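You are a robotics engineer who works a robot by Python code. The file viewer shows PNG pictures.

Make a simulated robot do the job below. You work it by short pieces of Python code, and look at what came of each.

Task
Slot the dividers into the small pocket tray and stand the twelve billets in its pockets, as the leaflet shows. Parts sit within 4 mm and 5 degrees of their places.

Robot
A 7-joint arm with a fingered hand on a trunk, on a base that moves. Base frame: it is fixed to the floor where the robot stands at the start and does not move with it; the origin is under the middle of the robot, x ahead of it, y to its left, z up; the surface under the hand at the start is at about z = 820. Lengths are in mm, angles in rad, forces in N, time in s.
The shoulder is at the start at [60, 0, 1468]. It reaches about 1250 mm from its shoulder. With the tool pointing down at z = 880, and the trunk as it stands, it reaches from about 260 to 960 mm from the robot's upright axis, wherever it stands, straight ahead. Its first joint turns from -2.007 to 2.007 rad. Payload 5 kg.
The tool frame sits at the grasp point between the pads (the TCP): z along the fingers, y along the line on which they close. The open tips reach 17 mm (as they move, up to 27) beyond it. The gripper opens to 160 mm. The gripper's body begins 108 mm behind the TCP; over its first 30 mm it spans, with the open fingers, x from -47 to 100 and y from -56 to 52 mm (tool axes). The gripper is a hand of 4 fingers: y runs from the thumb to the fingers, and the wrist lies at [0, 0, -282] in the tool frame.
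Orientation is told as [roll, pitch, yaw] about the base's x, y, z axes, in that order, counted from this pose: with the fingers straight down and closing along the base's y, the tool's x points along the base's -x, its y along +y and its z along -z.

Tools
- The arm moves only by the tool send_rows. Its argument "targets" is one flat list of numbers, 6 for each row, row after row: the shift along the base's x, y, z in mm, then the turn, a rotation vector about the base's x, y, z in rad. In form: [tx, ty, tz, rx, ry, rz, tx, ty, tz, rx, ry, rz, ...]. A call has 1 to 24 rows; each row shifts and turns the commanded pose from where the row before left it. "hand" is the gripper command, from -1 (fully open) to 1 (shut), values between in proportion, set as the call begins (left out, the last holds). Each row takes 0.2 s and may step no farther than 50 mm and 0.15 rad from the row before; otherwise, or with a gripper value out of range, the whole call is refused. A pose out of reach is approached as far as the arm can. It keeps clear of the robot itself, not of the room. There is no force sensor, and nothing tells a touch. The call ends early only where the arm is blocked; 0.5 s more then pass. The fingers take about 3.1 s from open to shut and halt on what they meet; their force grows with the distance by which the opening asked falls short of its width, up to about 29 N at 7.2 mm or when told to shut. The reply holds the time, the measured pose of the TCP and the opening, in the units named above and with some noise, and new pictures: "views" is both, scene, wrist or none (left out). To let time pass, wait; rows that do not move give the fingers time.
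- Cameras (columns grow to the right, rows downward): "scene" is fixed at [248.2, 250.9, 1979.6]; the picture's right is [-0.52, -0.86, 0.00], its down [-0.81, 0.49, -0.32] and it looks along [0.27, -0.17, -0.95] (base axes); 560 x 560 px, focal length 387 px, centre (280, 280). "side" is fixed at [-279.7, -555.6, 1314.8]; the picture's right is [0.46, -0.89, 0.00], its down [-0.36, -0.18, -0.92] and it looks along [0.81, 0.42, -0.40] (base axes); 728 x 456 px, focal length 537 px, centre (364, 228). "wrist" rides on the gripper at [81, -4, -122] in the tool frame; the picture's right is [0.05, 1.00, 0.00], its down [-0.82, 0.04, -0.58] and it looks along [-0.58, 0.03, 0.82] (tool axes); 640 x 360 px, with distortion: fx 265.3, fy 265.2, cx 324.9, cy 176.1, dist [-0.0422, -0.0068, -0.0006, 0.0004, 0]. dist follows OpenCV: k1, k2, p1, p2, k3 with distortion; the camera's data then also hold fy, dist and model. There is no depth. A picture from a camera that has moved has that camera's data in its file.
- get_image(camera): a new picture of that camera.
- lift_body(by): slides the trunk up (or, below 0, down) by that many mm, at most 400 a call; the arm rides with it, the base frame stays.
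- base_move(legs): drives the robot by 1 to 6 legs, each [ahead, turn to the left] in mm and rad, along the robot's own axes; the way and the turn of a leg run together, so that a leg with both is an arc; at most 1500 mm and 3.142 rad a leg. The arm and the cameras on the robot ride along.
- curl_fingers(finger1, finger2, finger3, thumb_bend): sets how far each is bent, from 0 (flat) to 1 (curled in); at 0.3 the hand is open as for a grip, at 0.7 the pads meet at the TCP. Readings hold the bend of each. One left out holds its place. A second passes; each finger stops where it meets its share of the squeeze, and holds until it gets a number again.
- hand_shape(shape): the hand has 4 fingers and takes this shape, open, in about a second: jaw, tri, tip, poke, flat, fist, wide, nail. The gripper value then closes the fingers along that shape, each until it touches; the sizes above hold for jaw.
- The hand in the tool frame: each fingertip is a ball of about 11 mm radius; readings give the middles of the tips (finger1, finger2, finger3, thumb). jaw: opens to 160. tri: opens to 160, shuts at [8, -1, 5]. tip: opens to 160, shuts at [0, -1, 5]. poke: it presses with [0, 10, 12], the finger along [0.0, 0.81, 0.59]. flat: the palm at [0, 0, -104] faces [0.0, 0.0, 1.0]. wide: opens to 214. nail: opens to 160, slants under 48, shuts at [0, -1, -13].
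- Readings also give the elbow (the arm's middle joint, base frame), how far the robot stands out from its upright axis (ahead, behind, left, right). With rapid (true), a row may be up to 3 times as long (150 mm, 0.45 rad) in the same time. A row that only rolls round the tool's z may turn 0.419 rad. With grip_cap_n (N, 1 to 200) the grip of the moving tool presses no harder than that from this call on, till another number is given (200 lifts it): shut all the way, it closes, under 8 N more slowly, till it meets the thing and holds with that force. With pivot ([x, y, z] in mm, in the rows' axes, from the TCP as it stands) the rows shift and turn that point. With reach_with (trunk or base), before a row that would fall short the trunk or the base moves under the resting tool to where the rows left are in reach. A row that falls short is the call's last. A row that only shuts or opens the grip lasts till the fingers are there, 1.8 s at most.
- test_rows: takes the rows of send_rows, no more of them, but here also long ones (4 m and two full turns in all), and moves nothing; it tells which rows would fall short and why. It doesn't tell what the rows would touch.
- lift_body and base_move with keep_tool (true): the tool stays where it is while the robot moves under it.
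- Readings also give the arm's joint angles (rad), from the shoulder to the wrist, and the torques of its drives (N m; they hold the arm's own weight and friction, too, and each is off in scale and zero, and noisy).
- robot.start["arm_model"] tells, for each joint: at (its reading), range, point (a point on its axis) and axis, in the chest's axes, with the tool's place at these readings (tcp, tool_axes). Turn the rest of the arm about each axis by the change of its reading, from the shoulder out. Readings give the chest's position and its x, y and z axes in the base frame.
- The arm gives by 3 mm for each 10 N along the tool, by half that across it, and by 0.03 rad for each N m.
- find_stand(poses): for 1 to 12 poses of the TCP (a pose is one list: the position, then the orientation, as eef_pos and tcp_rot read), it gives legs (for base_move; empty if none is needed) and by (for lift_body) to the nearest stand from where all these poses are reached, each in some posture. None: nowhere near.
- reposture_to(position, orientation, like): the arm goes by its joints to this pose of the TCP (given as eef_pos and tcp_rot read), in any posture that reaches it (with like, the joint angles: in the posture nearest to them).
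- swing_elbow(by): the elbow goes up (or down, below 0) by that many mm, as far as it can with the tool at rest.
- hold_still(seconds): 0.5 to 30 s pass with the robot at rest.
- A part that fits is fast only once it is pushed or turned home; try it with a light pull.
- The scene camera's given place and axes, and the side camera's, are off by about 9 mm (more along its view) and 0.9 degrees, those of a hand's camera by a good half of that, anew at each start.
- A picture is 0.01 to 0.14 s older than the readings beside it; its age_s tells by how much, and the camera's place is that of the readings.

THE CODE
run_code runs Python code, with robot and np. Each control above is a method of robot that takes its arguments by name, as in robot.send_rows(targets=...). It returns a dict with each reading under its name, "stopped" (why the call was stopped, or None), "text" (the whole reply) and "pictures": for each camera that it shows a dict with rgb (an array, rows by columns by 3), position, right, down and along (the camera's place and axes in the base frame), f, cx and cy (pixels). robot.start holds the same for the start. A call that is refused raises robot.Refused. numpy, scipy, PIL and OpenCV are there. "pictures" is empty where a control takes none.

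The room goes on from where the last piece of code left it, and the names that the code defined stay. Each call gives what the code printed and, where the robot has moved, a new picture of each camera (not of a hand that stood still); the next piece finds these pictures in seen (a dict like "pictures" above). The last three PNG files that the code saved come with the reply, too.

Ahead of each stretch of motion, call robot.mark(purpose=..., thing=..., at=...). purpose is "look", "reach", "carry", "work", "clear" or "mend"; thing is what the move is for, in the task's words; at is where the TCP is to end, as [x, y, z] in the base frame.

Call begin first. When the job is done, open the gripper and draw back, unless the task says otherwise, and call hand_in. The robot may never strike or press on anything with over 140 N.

Request:
begin()

```text
The code runs in /workdir/runs/start0.
time_s: 0.0
eef_pos: [461.4, -588.2, 1077.3]
tcp_rot: [0.001, -0.001, 0.0]
grip_width: 160.2
shape: jaw
bend: [0.3, 0.3, 0.3, 0.3]
fingertips: [[29.8, 90.1, 7.8], [0.3, 89.8, 7.2], [-30.3, 90.3, 7.6], [0.1, -92.1, 3.9]]
joint angles: [1.288, 1.004, 0.452, 1.635, -0.648, 0.658, -2.065]
joint torques: [-4.18, -36.11, 3.14, -10.6, 0.47, 0.4, 0.06]
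elbow: [200.7, -421.1, 1701.6]
trunk travel left (down, up): [-823.0, 167.0]
robot x, y, heading: [-2.9, 1.0, 0.004]
stands out: [530.0, 310.0, 350.0, 696.0]
chest position: [0.5, 0.0, 1468.0]
chest axes: [[1.0, 0.0, 0.0], [0.0, 1.0, 0.0002], [0.0, -0.0002, 1.0]]
at 0 s; pictures: scene, wrist, side
```

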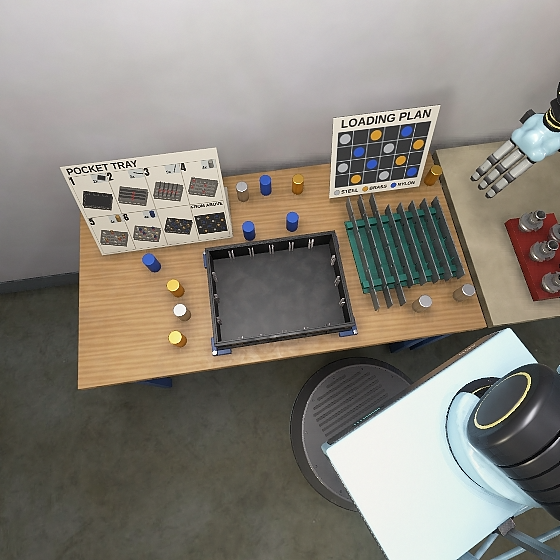

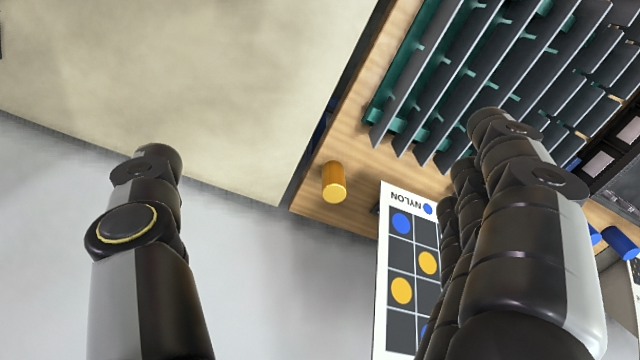

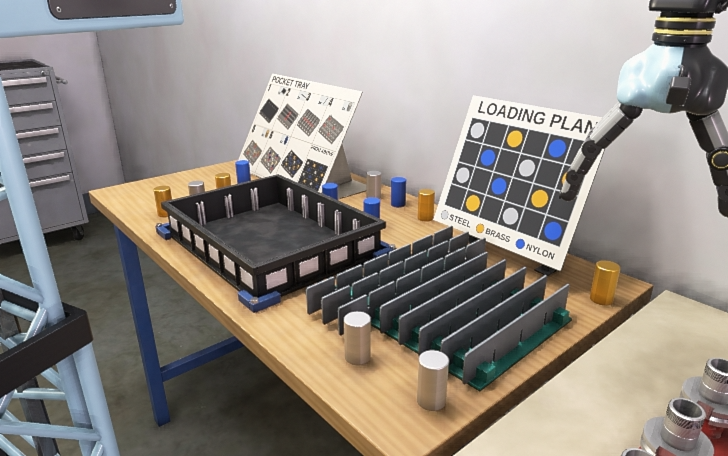

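```python
import cv2, numpy as np
from PIL import Image
print(robot.start.keys())
P=robot.start['pictures']
for k,v in P.items():
    print(k,{a:(b if a!='rgb' else b.shape) for a,b in v.items()})
print(robot.start['arm_model'])
def crop(img,x0,y0,x1,y1,s,name):
    c=img[y0:y1,x0:x1]
    c=cv2.resize(c,None,fx=s,fy=s,interpolation=cv2.INTER_CUBIC)
    Image.fromarray(c).save(name)
crop(P['scene']['rgb'],50,135,245,265,6,'a.png')
crop(P['side']['rgb'],220,60,380,205,7,'b.png')
crop(P['scene']['rgb'],190,90,490,370,4,'c.png')
```

```text
dict_keys(['stopped', 'text', 'time_s', 'eef_pos', 'tcp_rot', 'grip_width', 'shape', 'bend', 'fingertips', 'joint angles', 'joint torques', 'elbow', 'trunk travel left (down, up)', 'robot x, y, heading', 'stands out', 'chest position', 'chest axes', 'pictures', 'arm_model'])
scene {'position': array([ 248.2,  250.9, 1979.6]), 'right': array([-0.517, -0.856,  0.   ]), 'down': array([-0.8112,  0.49  , -0.3193]), 'along': array([ 0.2733, -0.1651, -0.9477]), 'f': 386.8, 'cx': 280.0, 'cy': 280.0, 'age_s': 0.078, 'rgb': (560, 560, 3)}
wrist {'position': array([ 380. , -591.3, 1199.9]), 'right': array([-5.030e-02,  9.988e-01,  7.000e-04]), 'down': array([0.816 , 0.0408, 0.5766]), 'along': array([ 0.5758,  0.0296, -0.817 ]), 'f': 265.3, 'cx': 324.9, 'cy': 176.1, 'fy': 265.2, 'dist': array([-0.0422, -0.0068, -0.0006,  0.0004,  0.    ]), 'model': 'radial', 'age_s': 0.028, 'rgb': (360, 640, 3)}
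side {'position': array([-279.7, -555.6, 1314.8]), 'right': array([ 0.4572, -0.8894,  0.    ]), 'down': array([-0.3564, -0.1832, -0.9162]), 'along': array([ 0.8148,  0.4189, -0.4007]), 'f': 536.9, 'cx': 364.0, 'cy': 228.0, 'age_s': 0.078, 'rgb': (456, 728, 3)}
{'at': [1.2884, 1.00269, 0.45291, 1.63572, -0.64717, 0.65781, -2.0642], 'range': [[-1.95477, 1.95477], [-0.31416, 2.70526], [-2.56563, 2.56563], [0.03491, 2.56563], [-2.86234, 2.86234], [-2.00713, 2.00713], [-3.00197, 3.00197]], 'point': [[59.9, 0.3, -99.9], [59.9, 0.3, 0.1], [95.1, -120.9, 80.7], [201.2, -418.5, 236.0], [292.3, -497.1, 140.4], [461.1, -587.9, -107.5], [461.1, -587.9, -177.5]], 'axis': [[0.0, -0.0002, -1.0], [0.9604, 0.2787, 0.0], [0.2349, -0.8094, 0.5382], [0.798, 0.4768, 0.3687], [0.5387, -0.2896, -0.7912], [0.4736, 0.8808, 0.0], [0.0002, -0.0001, -1.0]], 'slides': [False, False, False, False, False, False, False], 'tcp': [461.1, -587.9, -389.2], 'tool_axes': [[-1.0, -0.0001, -0.0002], [-0.0001, 1.0, -0.0001], [0.0002, -0.0001, -1.0]]}
at 0 s; pictures: a.png, b.png, c.png
```

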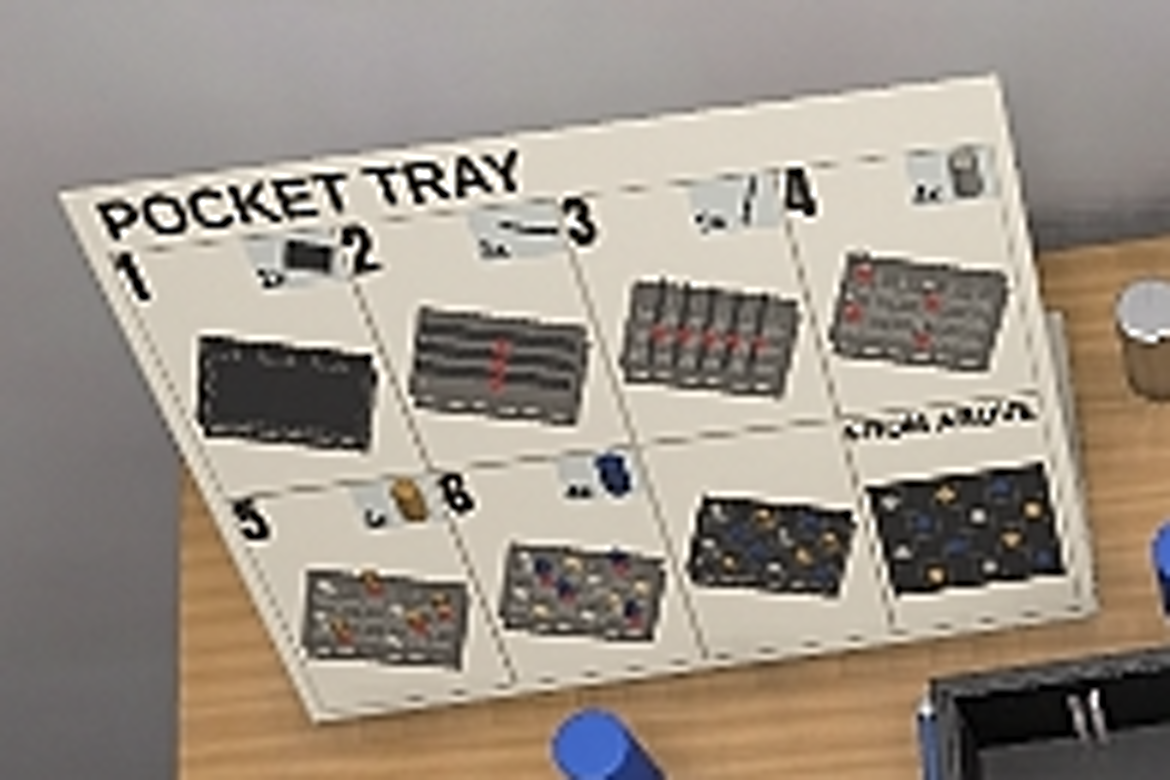

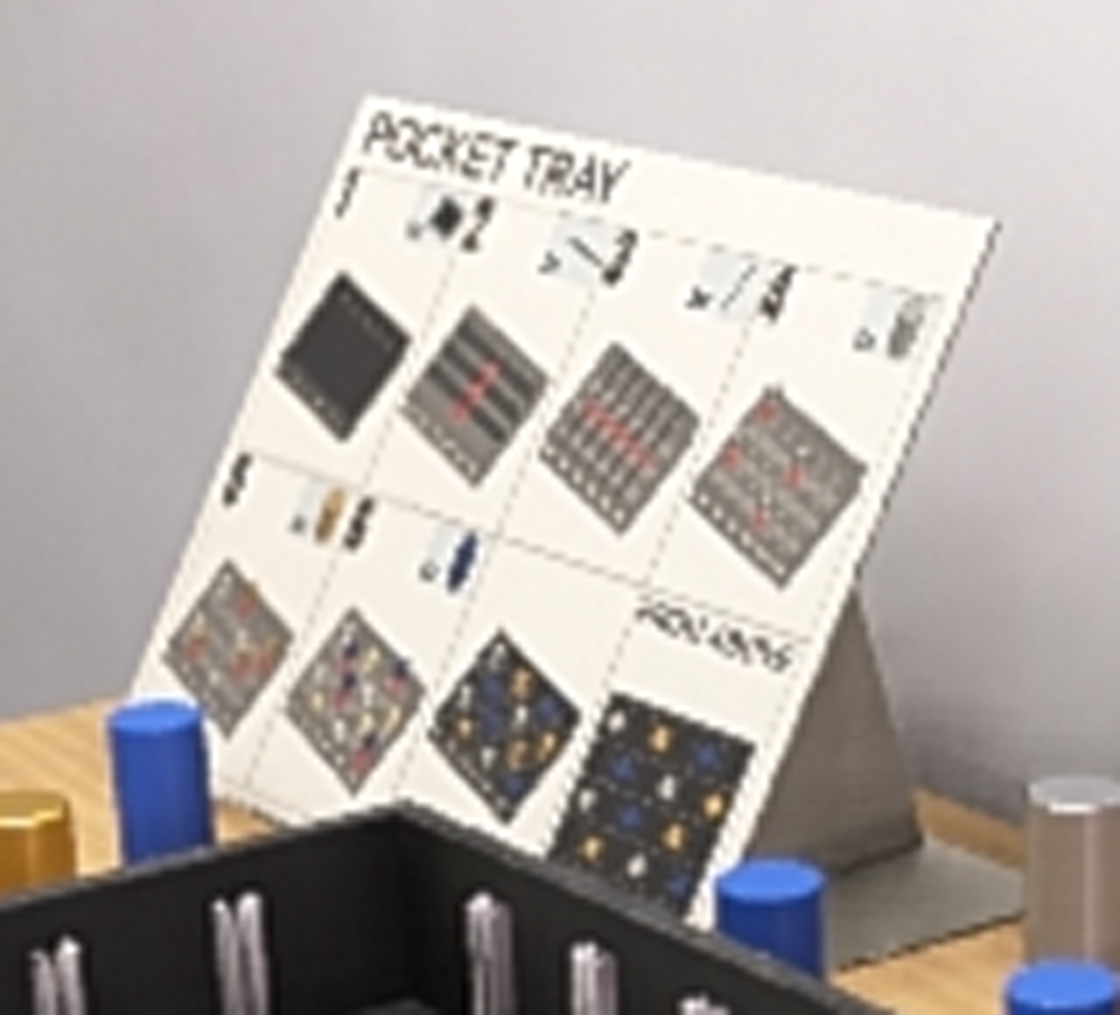

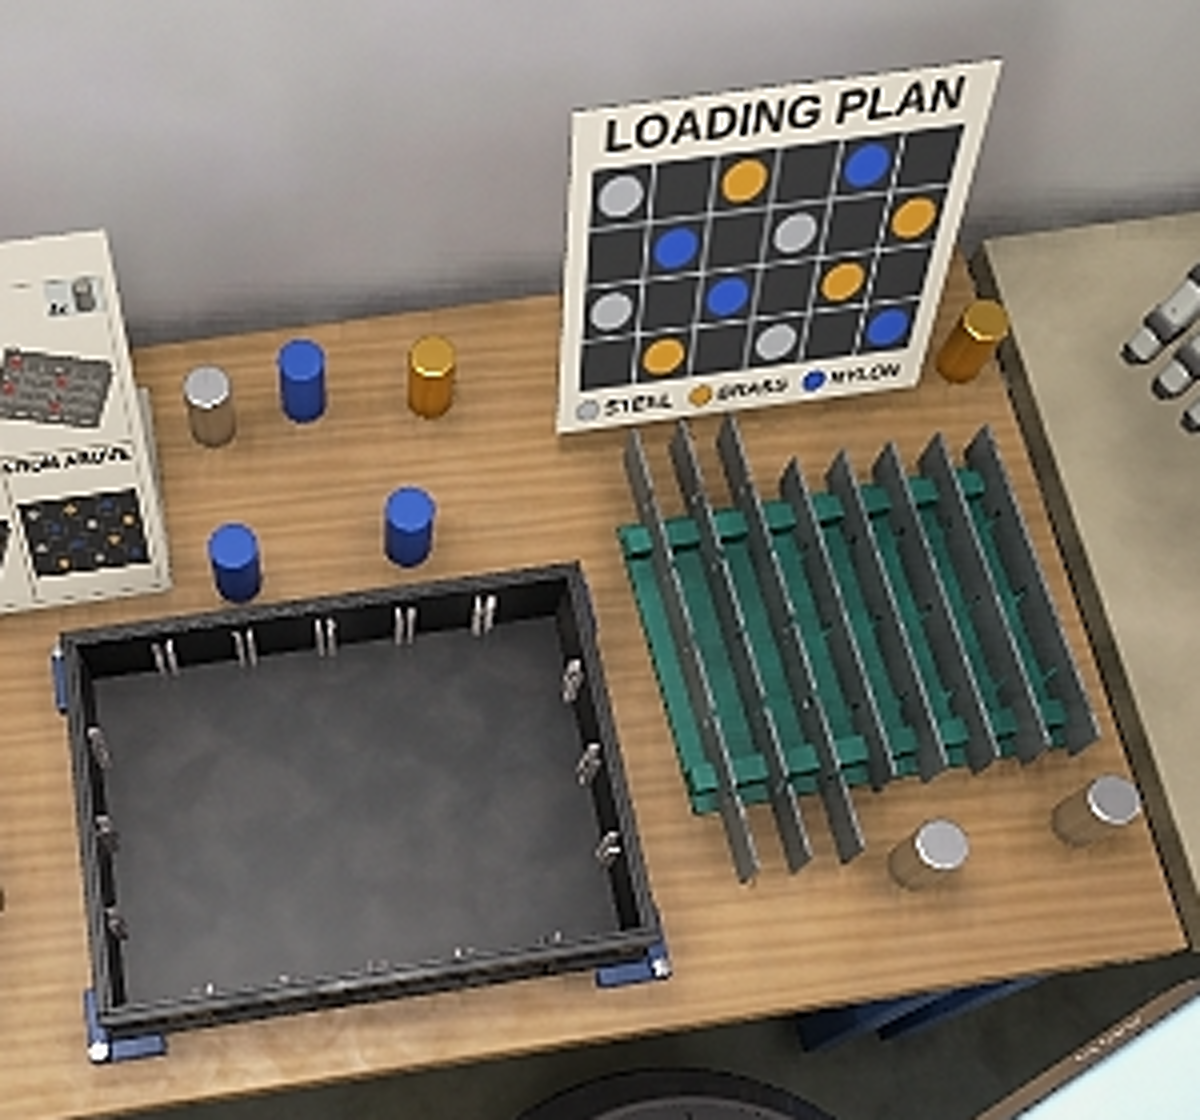

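```python
def avg(cam,n=8):
    L=[]
    for i in range(n):
        r=robot.get_image(camera=cam)
        p=r['pictures'][cam]
        L.append(p['rgb'].astype(np.float32))
    p=dict(p); p['rgb']=np.clip(np.mean(L,0)+.5,0,255).astype(np.uint8); p['std']=np.std(L,0).mean()
    return p
S0=avg('scene',12); D0=avg('side',12); W0=avg('wrist',8)
print(S0['std'],D0['std'],W0['std'],S0['position'],W0['position'])
def gcrop(img,x0,y0,x1,y1,s,name,step=10,gamma=1.0):
    c=img[y0:y1,x0:x1]
    if gamma!=1: c=(255*(c/255.)**gamma).astype(np.uint8)
    c=cv2.resize(c,None,fx=s,fy=s,interpolation=cv2.INTER_CUBIC).copy()
    if step:
        for x in range((x0+step-1)//step*step,x1,step):
            X=int((x-x0+.5)*s); cv2.line(c,(X,0),(X,8),(255,0,0),1); cv2.putText(c,str(x),(X-12,20),0,.4,(255,0,0),1)
        for y in range((y0+step-1)//step*step,y1,step):
            Y=int((y-y0+.5)*s); cv2.line(c,(0,Y),(8,Y),(255,0,0),1); cv2.putText(c,str(y),(10,Y+4),0,.4,(255,0,0),1)
    Image.fromarray(c).save(name)
gcrop(D0['rgb'],290,210,590,420,5,'a.png',gamma=.7)
gcrop(D0['rgb'],140,150,420,320,5,'b.png',gamma=.7)
gcrop(W0['rgb'],340,0,640,220,5,'c.png',gamma=.7)
```

```text
0.71506244 0.7160137 4.269026 [ 248.2  250.9 1979.6] [ 380.  -591.3 1199.9]
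at 0 s; pictures: a.png, b.png, c.png
```

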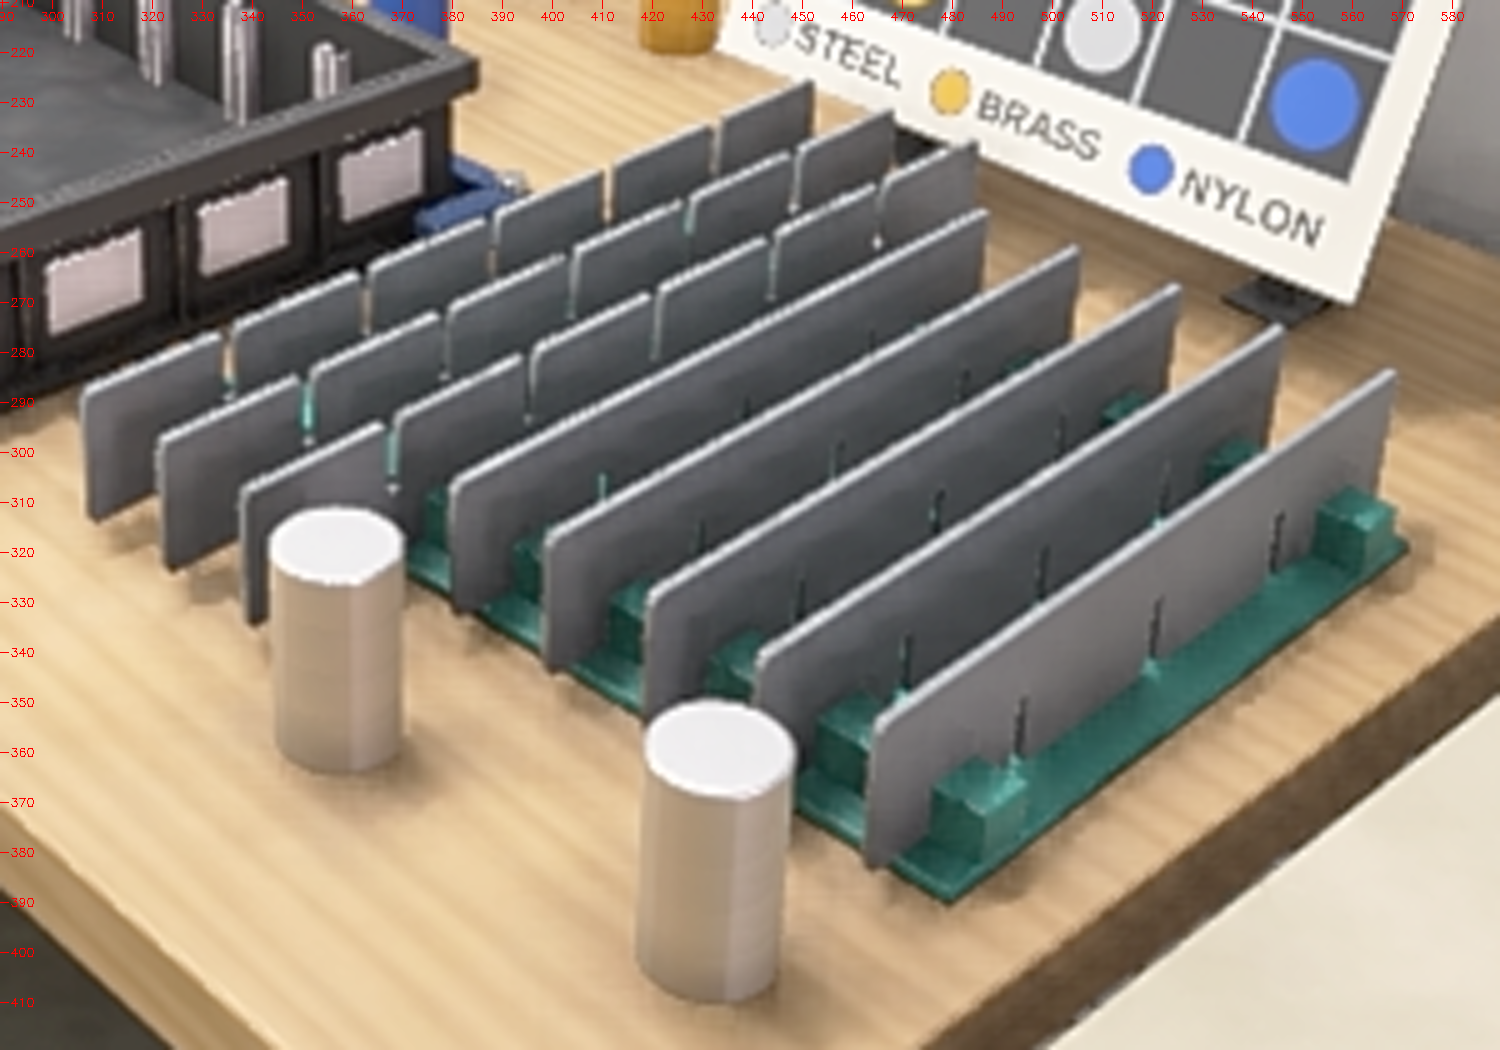

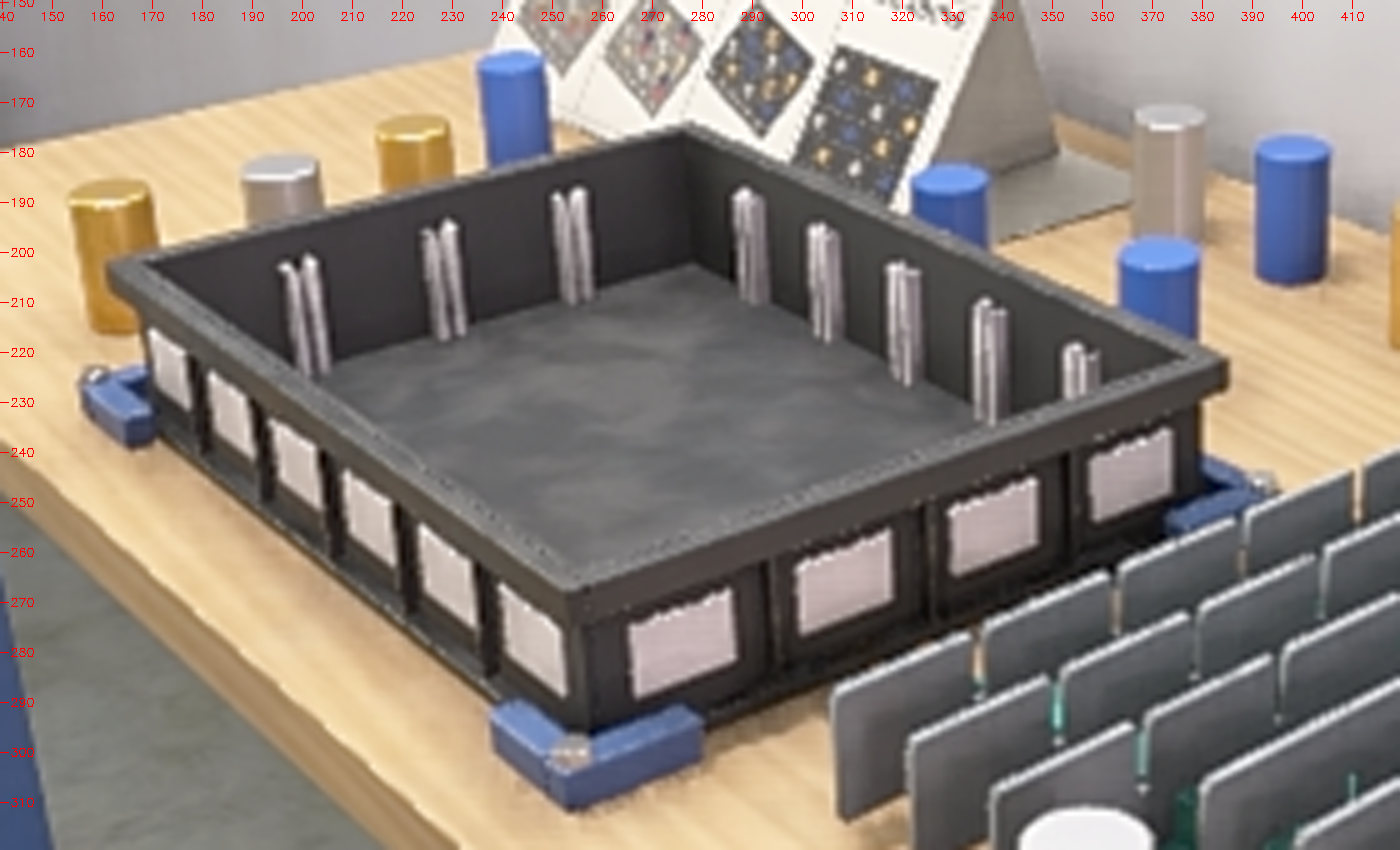

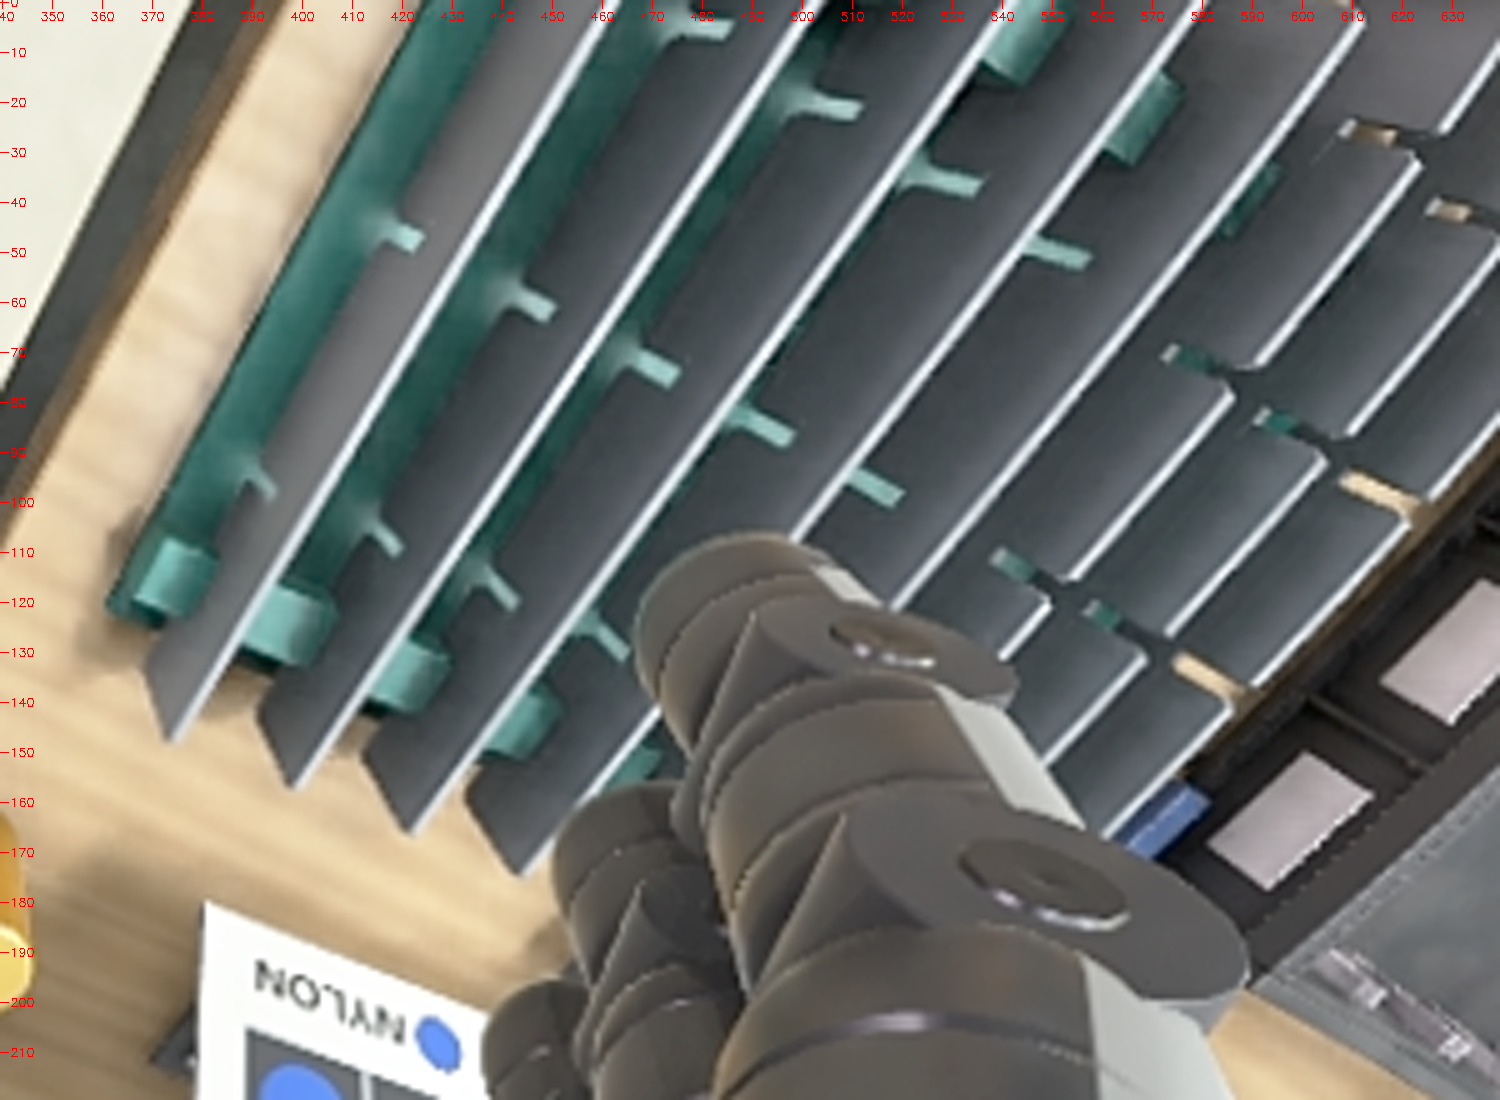

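```python
gcrop(S0['rgb'],195,220,370,365,8,'a.png',gamma=.7)
gcrop(S0['rgb'],335,155,485,320,8,'b.png',gamma=.7)
gcrop(S0['rgb'],130,165,320,355,7,'c.png',gamma=.9)
```

```text
at 0 s; pictures: a.png, b.png, c.png
```

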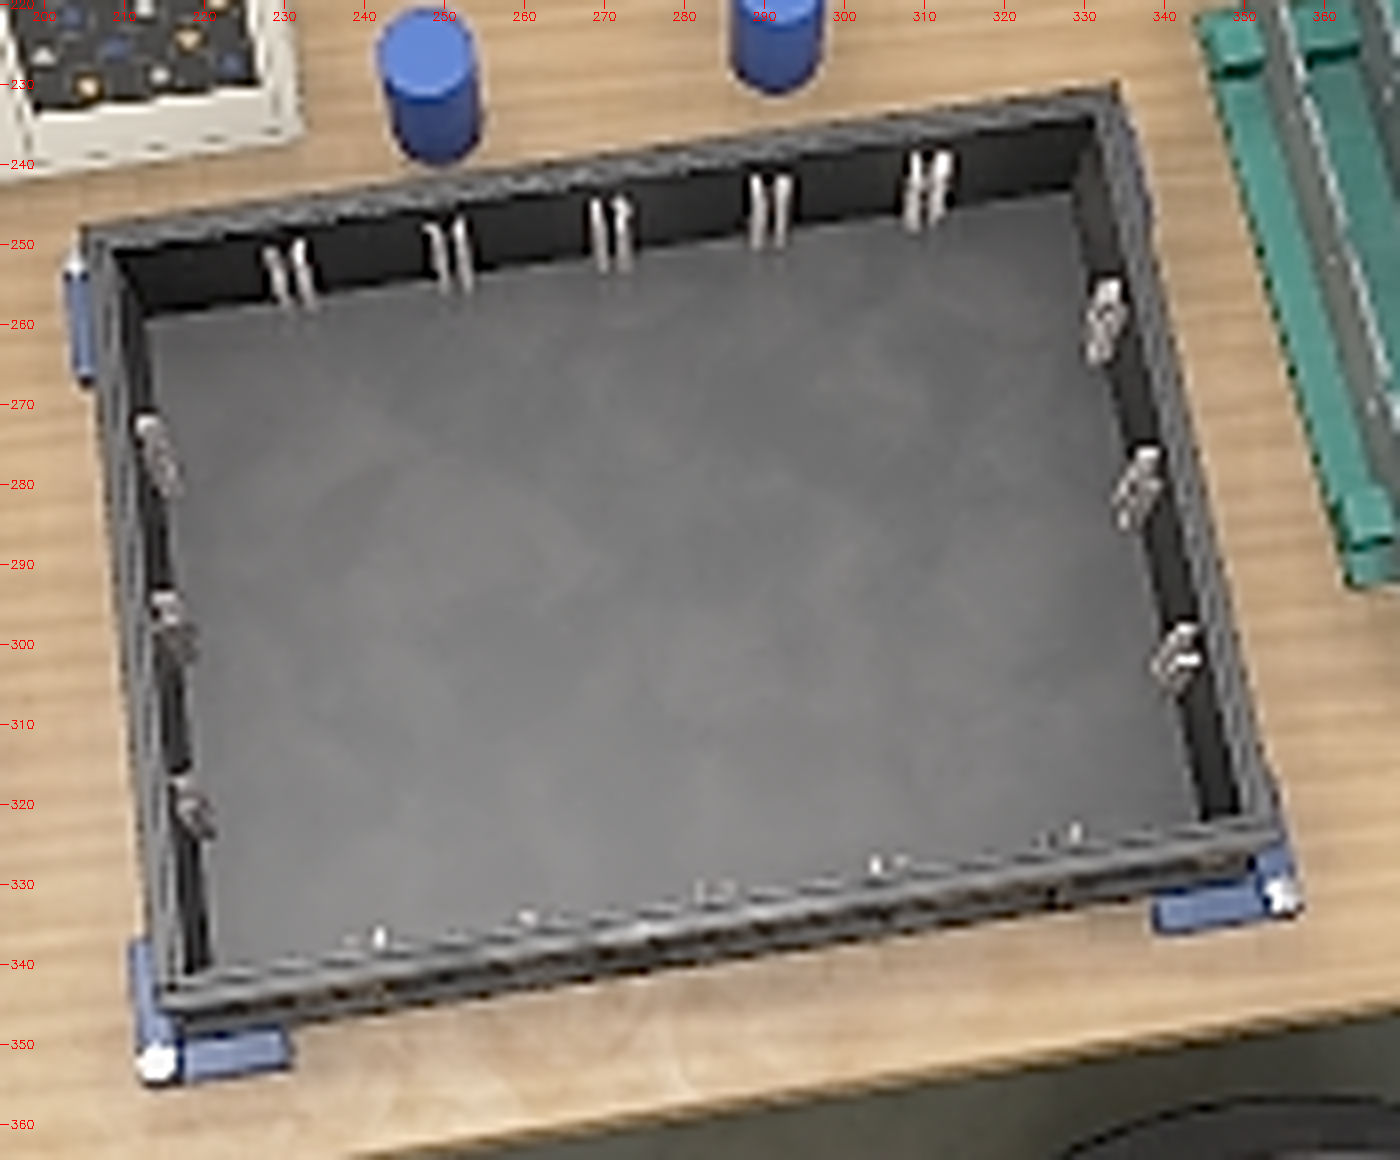

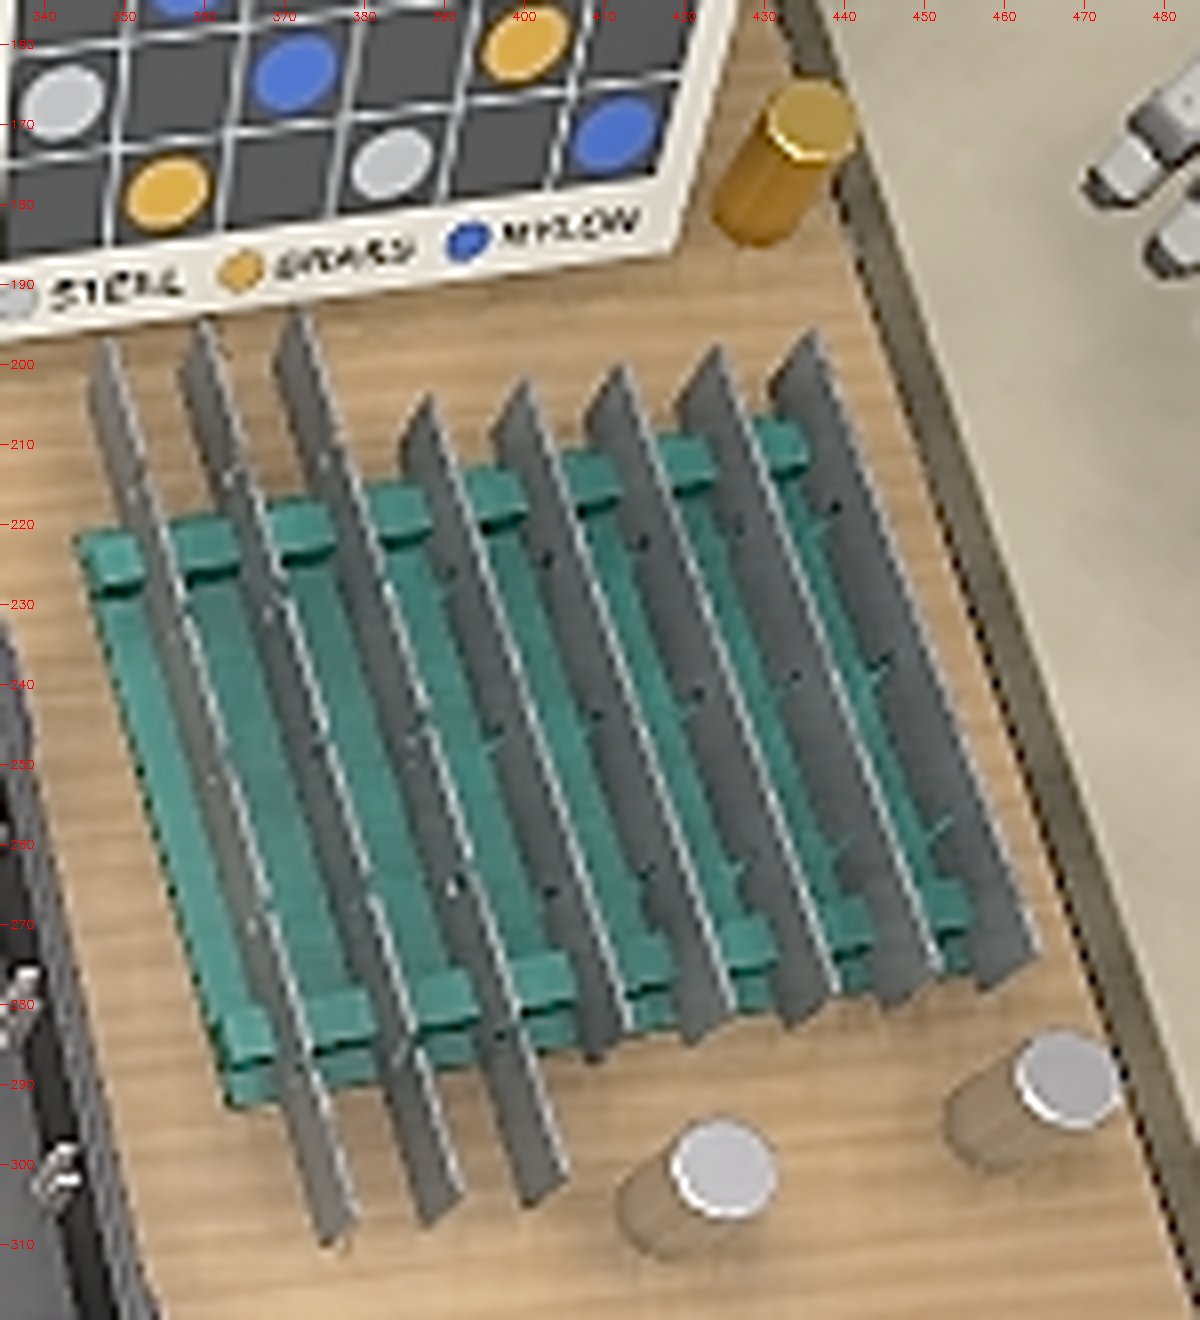

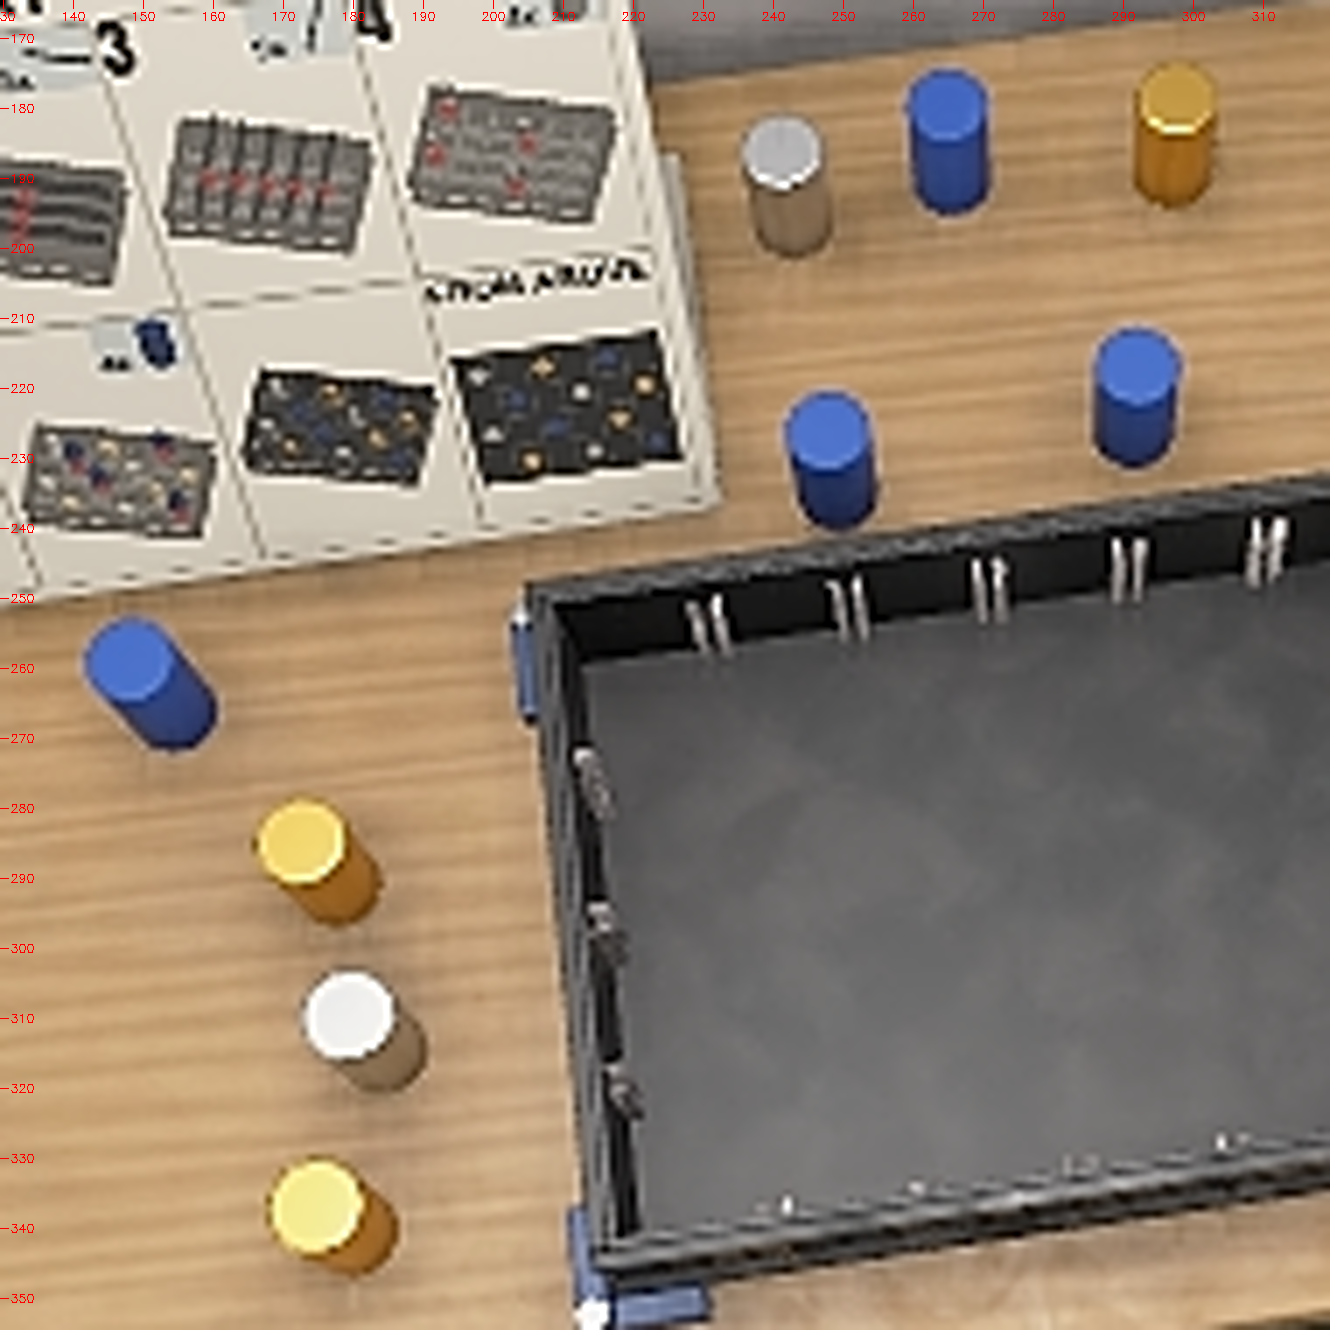

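```python
from scipy.spatial.transform import Rotation as Rot
from scipy.optimize import least_squares
np.set_printoptions(precision=1,suppress=True,linewidth=160)
def camR(p):
    M=np.array([p['right'],p['down'],p['along']]).T
    U,_,Vt=np.linalg.svd(M); return U@Vt
def proj(p,X,corr=None):
    X=np.atleast_2d(np.array(X,float)); R=camR(p); t=np.array(p['position'],float)
    if corr is not None:
        t=t+R@corr[:3]; R=R@Rot.from_rotvec(corr[3:6]).as_matrix()
    c=(X-t)@R; x=c[:,0]/c[:,2]; y=c[:,1]/c[:,2]
    if 'dist' in p:
        k1,k2,p1,p2,k3=p['dist']; r2=x*x+y*y; d=1+k1*r2+k2*r2*r2+k3*r2**3
        x,y=x*d+2*p1*x*y+p2*(r2+2*x*x), y*d+p1*(r2+2*y*y)+2*p2*x*y
    return np.stack([p['cx']+p['f']*x,p['cy']+p.get('fy',p['f'])*y],1)
def ray(p,uv,corr=None):
    uv=np.atleast_2d(np.array(uv,float)); R=camR(p); t=np.array(p['position'],float)
    if corr is not None:
        t=t+R@corr[:3]; R=R@Rot.from_rotvec(corr[3:6]).as_matrix()
    K=np.array([[p['f'],0,p['cx']],[0,p.get('fy',p['f']),p['cy']],[0,0,1]])
    n=cv2.undistortPoints(uv.reshape(-1,1,2),K,np.array(p.get('dist',np.zeros(5)))).reshape(-1,2)
    d=np.c_[n,np.ones(len(n))]@R.T
    return t,d
def onz(p,uv,z,corr=None):
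    t,d=ray(p,uv,corr); return t+d*((z-t[2])/d[:,2])[:,None]
def tri(obs):
    A=np.zeros((3,3));b=np.zeros(3)
    for p,uv,c in obs:
        t,d=ray(p,uv,c); d=d[0]/np.linalg.norm(d[0]); M=np.eye(3)-np.outer(d,d); A+=M;b+=M@t
    return np.linalg.solve(A,b)
cv=lambda x0,y0,s:(lambda X,Y:(x0+X/s,y0+Y/s))
sc=cv(130,165,7); sb=cv(335,155,8); sa=cv(195,220,8); db=cv(140,150,5); da=cv(290,210,5); wc=cv(340,0,5)
C={'nL':(sc(128,659),db(513,63)),'bL1':(sc(301,841),db(413,127)),'sL':(sc(349,1015),db(280,168)),'bL2':(sc(317,1203),db(110,193)),
'sB':(sc(783,152),db(1170,117)),'nB1':(sc(947,104),db(1293,149)),'nB2':(sc(829,429),db(951,178)),'nB3':(sc(1137,365),db(1160,252)),
'sR1':(sb(724,1168),da(337,545)),'sR2':(sb(1068,1079),da(720,749)),'bB':(sc(1177,98),(426.5,192)),'bR':(sb(812,120),(607.5,265.5)),
'tFL':(sa(82,227),db(686,120)),'tFR':(sa(1117,85),db(1228,357)),'tNR':(sa(1281,830),db(570,591)),'tNL':(sa(160,1006),db(107,260))}
f1=[(108,335),(203,318),(301,305),(431,394),(526,377),(622,361),(718,345),(815,328)]
n1=[(357,1215),(463,1196),(567,1176),(632,1030),(735,1011),(838,991),(941,971),(1040,952)]
f2=[(810,82),(891,111),(975,143),(985,211),(1077,246),(1177,285),(1280,326),(1392,371)]
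n2=[(85,390),(162,440),(245,492),(455,482),(549,535),(651,593),(760,657),(877,722)]
for i in range(8):
    C['df%d'%i]=(sb(*f1[i]),da(*f2[i])); C['dn%d'%i]=(sb(*n1[i]),da(*n2[i]))
for k,(a,b) in C.items():
    X=tri([(S0,a,None),(D0,b,None)]); print(k,X,proj(S0,X)[0]-a,proj(D0,X)[0]-b)
gcrop(D0['rgb'],400,80,660,320,5,'a.png')
gcrop(W0['rgb'],260,100,640,360,4,'b.png')
gcrop(S0['rgb'],320,70,560,220,6,'c.png')
```

```text
nL [816.9 370.6 897.8] [-0.4  1.8] [ 1.9 -0.7]
bL1 [704.6 343.1 898. ] [-0.4  1.8] [ 2.  -0.7]
sL [627.5 359.1 897.1] [-0.3  1.7] [ 2.  -0.6]
bL2 [564.4 404.8 896.6] [-0.3  1.7] [ 2.1 -0.6]
sB [887.1   9.8 901.4] [-0.6  1.9] [ 2.1 -1.2]
nB1 [869.5 -66.3 901.8] [-0.8  2.1] [ 2.5 -1.5]
nB2 [755.   60.3 901.1] [-0.5  1.8] [ 2.1 -1.1]
nB3 [711.4 -71.7 901.6] [-0.6  1.8] [ 2.4 -1.3]
sR1 [ 284.1 -260.2  900. ] [-0.5  1.6] [ 3.  -1.5]
sR2 [ 246.2 -387.5  900.9] [-0.6  1.5] [ 3.4 -1.8]
bB [ 817.9 -158.4  902. ] [-0.8  2. ] [ 2.5 -1.5]
bR [ 614.8 -558.1  903.4] [-1.3  2. ] [ 3.8 -2.3]
tFL [753.6 209.5 908.4] [-0.6  2.2] [ 2.5 -1.1]
tFR [ 602.8 -155.3  908.7] [-0.7  1.9] [ 2.7 -1.5]
tNR [332.2 -45.8 905.8] [-0.4  2.2] [ 3.6 -1.4]
tNL [482.9 320.2 905.3] [-0.2  1.6] [ 2.2 -0.6]
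df0 [ 685.  -265.5  889.1] [-1.   2.2] [ 3.2 -1.9]
dn0 [ 339.3 -140.7  889.5] [-0.4  1.5] [ 2.6 -1.1]
df1 [ 672.1 -302.7  889. ] [-1.   2.1] [ 3.1 -1.9]
dn1 [ 325.1 -177.8  889.2] [-0.4  1.5] [ 2.7 -1.3]
df2 [ 656.9 -340.1  889.1] [-1.   1.9] [ 3.  -1.8]
dn2 [ 311.6 -214.8  888.8] [-0.4  1.5] [ 2.9 -1.3]
df3 [ 596.9 -360.1  890.8] [-0.9  1.9] [ 3.1 -1.8]
dn3 [ 344.  -268.4  889.8] [-0.5  1.6] [ 3.  -1.5]
df4 [ 583.5 -396.5  891.2] [-1.   1.9] [ 3.2 -1.9]
dn4 [ 330.1 -305.1  890.4] [-0.6  1.6] [ 3.2 -1.6]
df5 [ 569.8 -433.7  891.1] [-1.   1.8] [ 3.2 -1.9]
dn5 [ 316.5 -342.2  890.6] [-0.7  1.7] [ 3.5 -1.8]
df6 [ 555.6 -470.3  891.5] [-1.1  1.9] [ 3.5 -2. ]
dn6 [ 302.7 -379.4  890.4] [-0.8  1.9] [ 3.9 -2.1]
df7 [ 541.7 -507.8  891.5] [-1.2  1.9] [ 3.8 -2.2]
dn7 [ 289.6 -415.8  890.4] [-0.8  1.8] [ 4.  -2.1]
at 0 s; pictures: a.png, b.png, c.png
```

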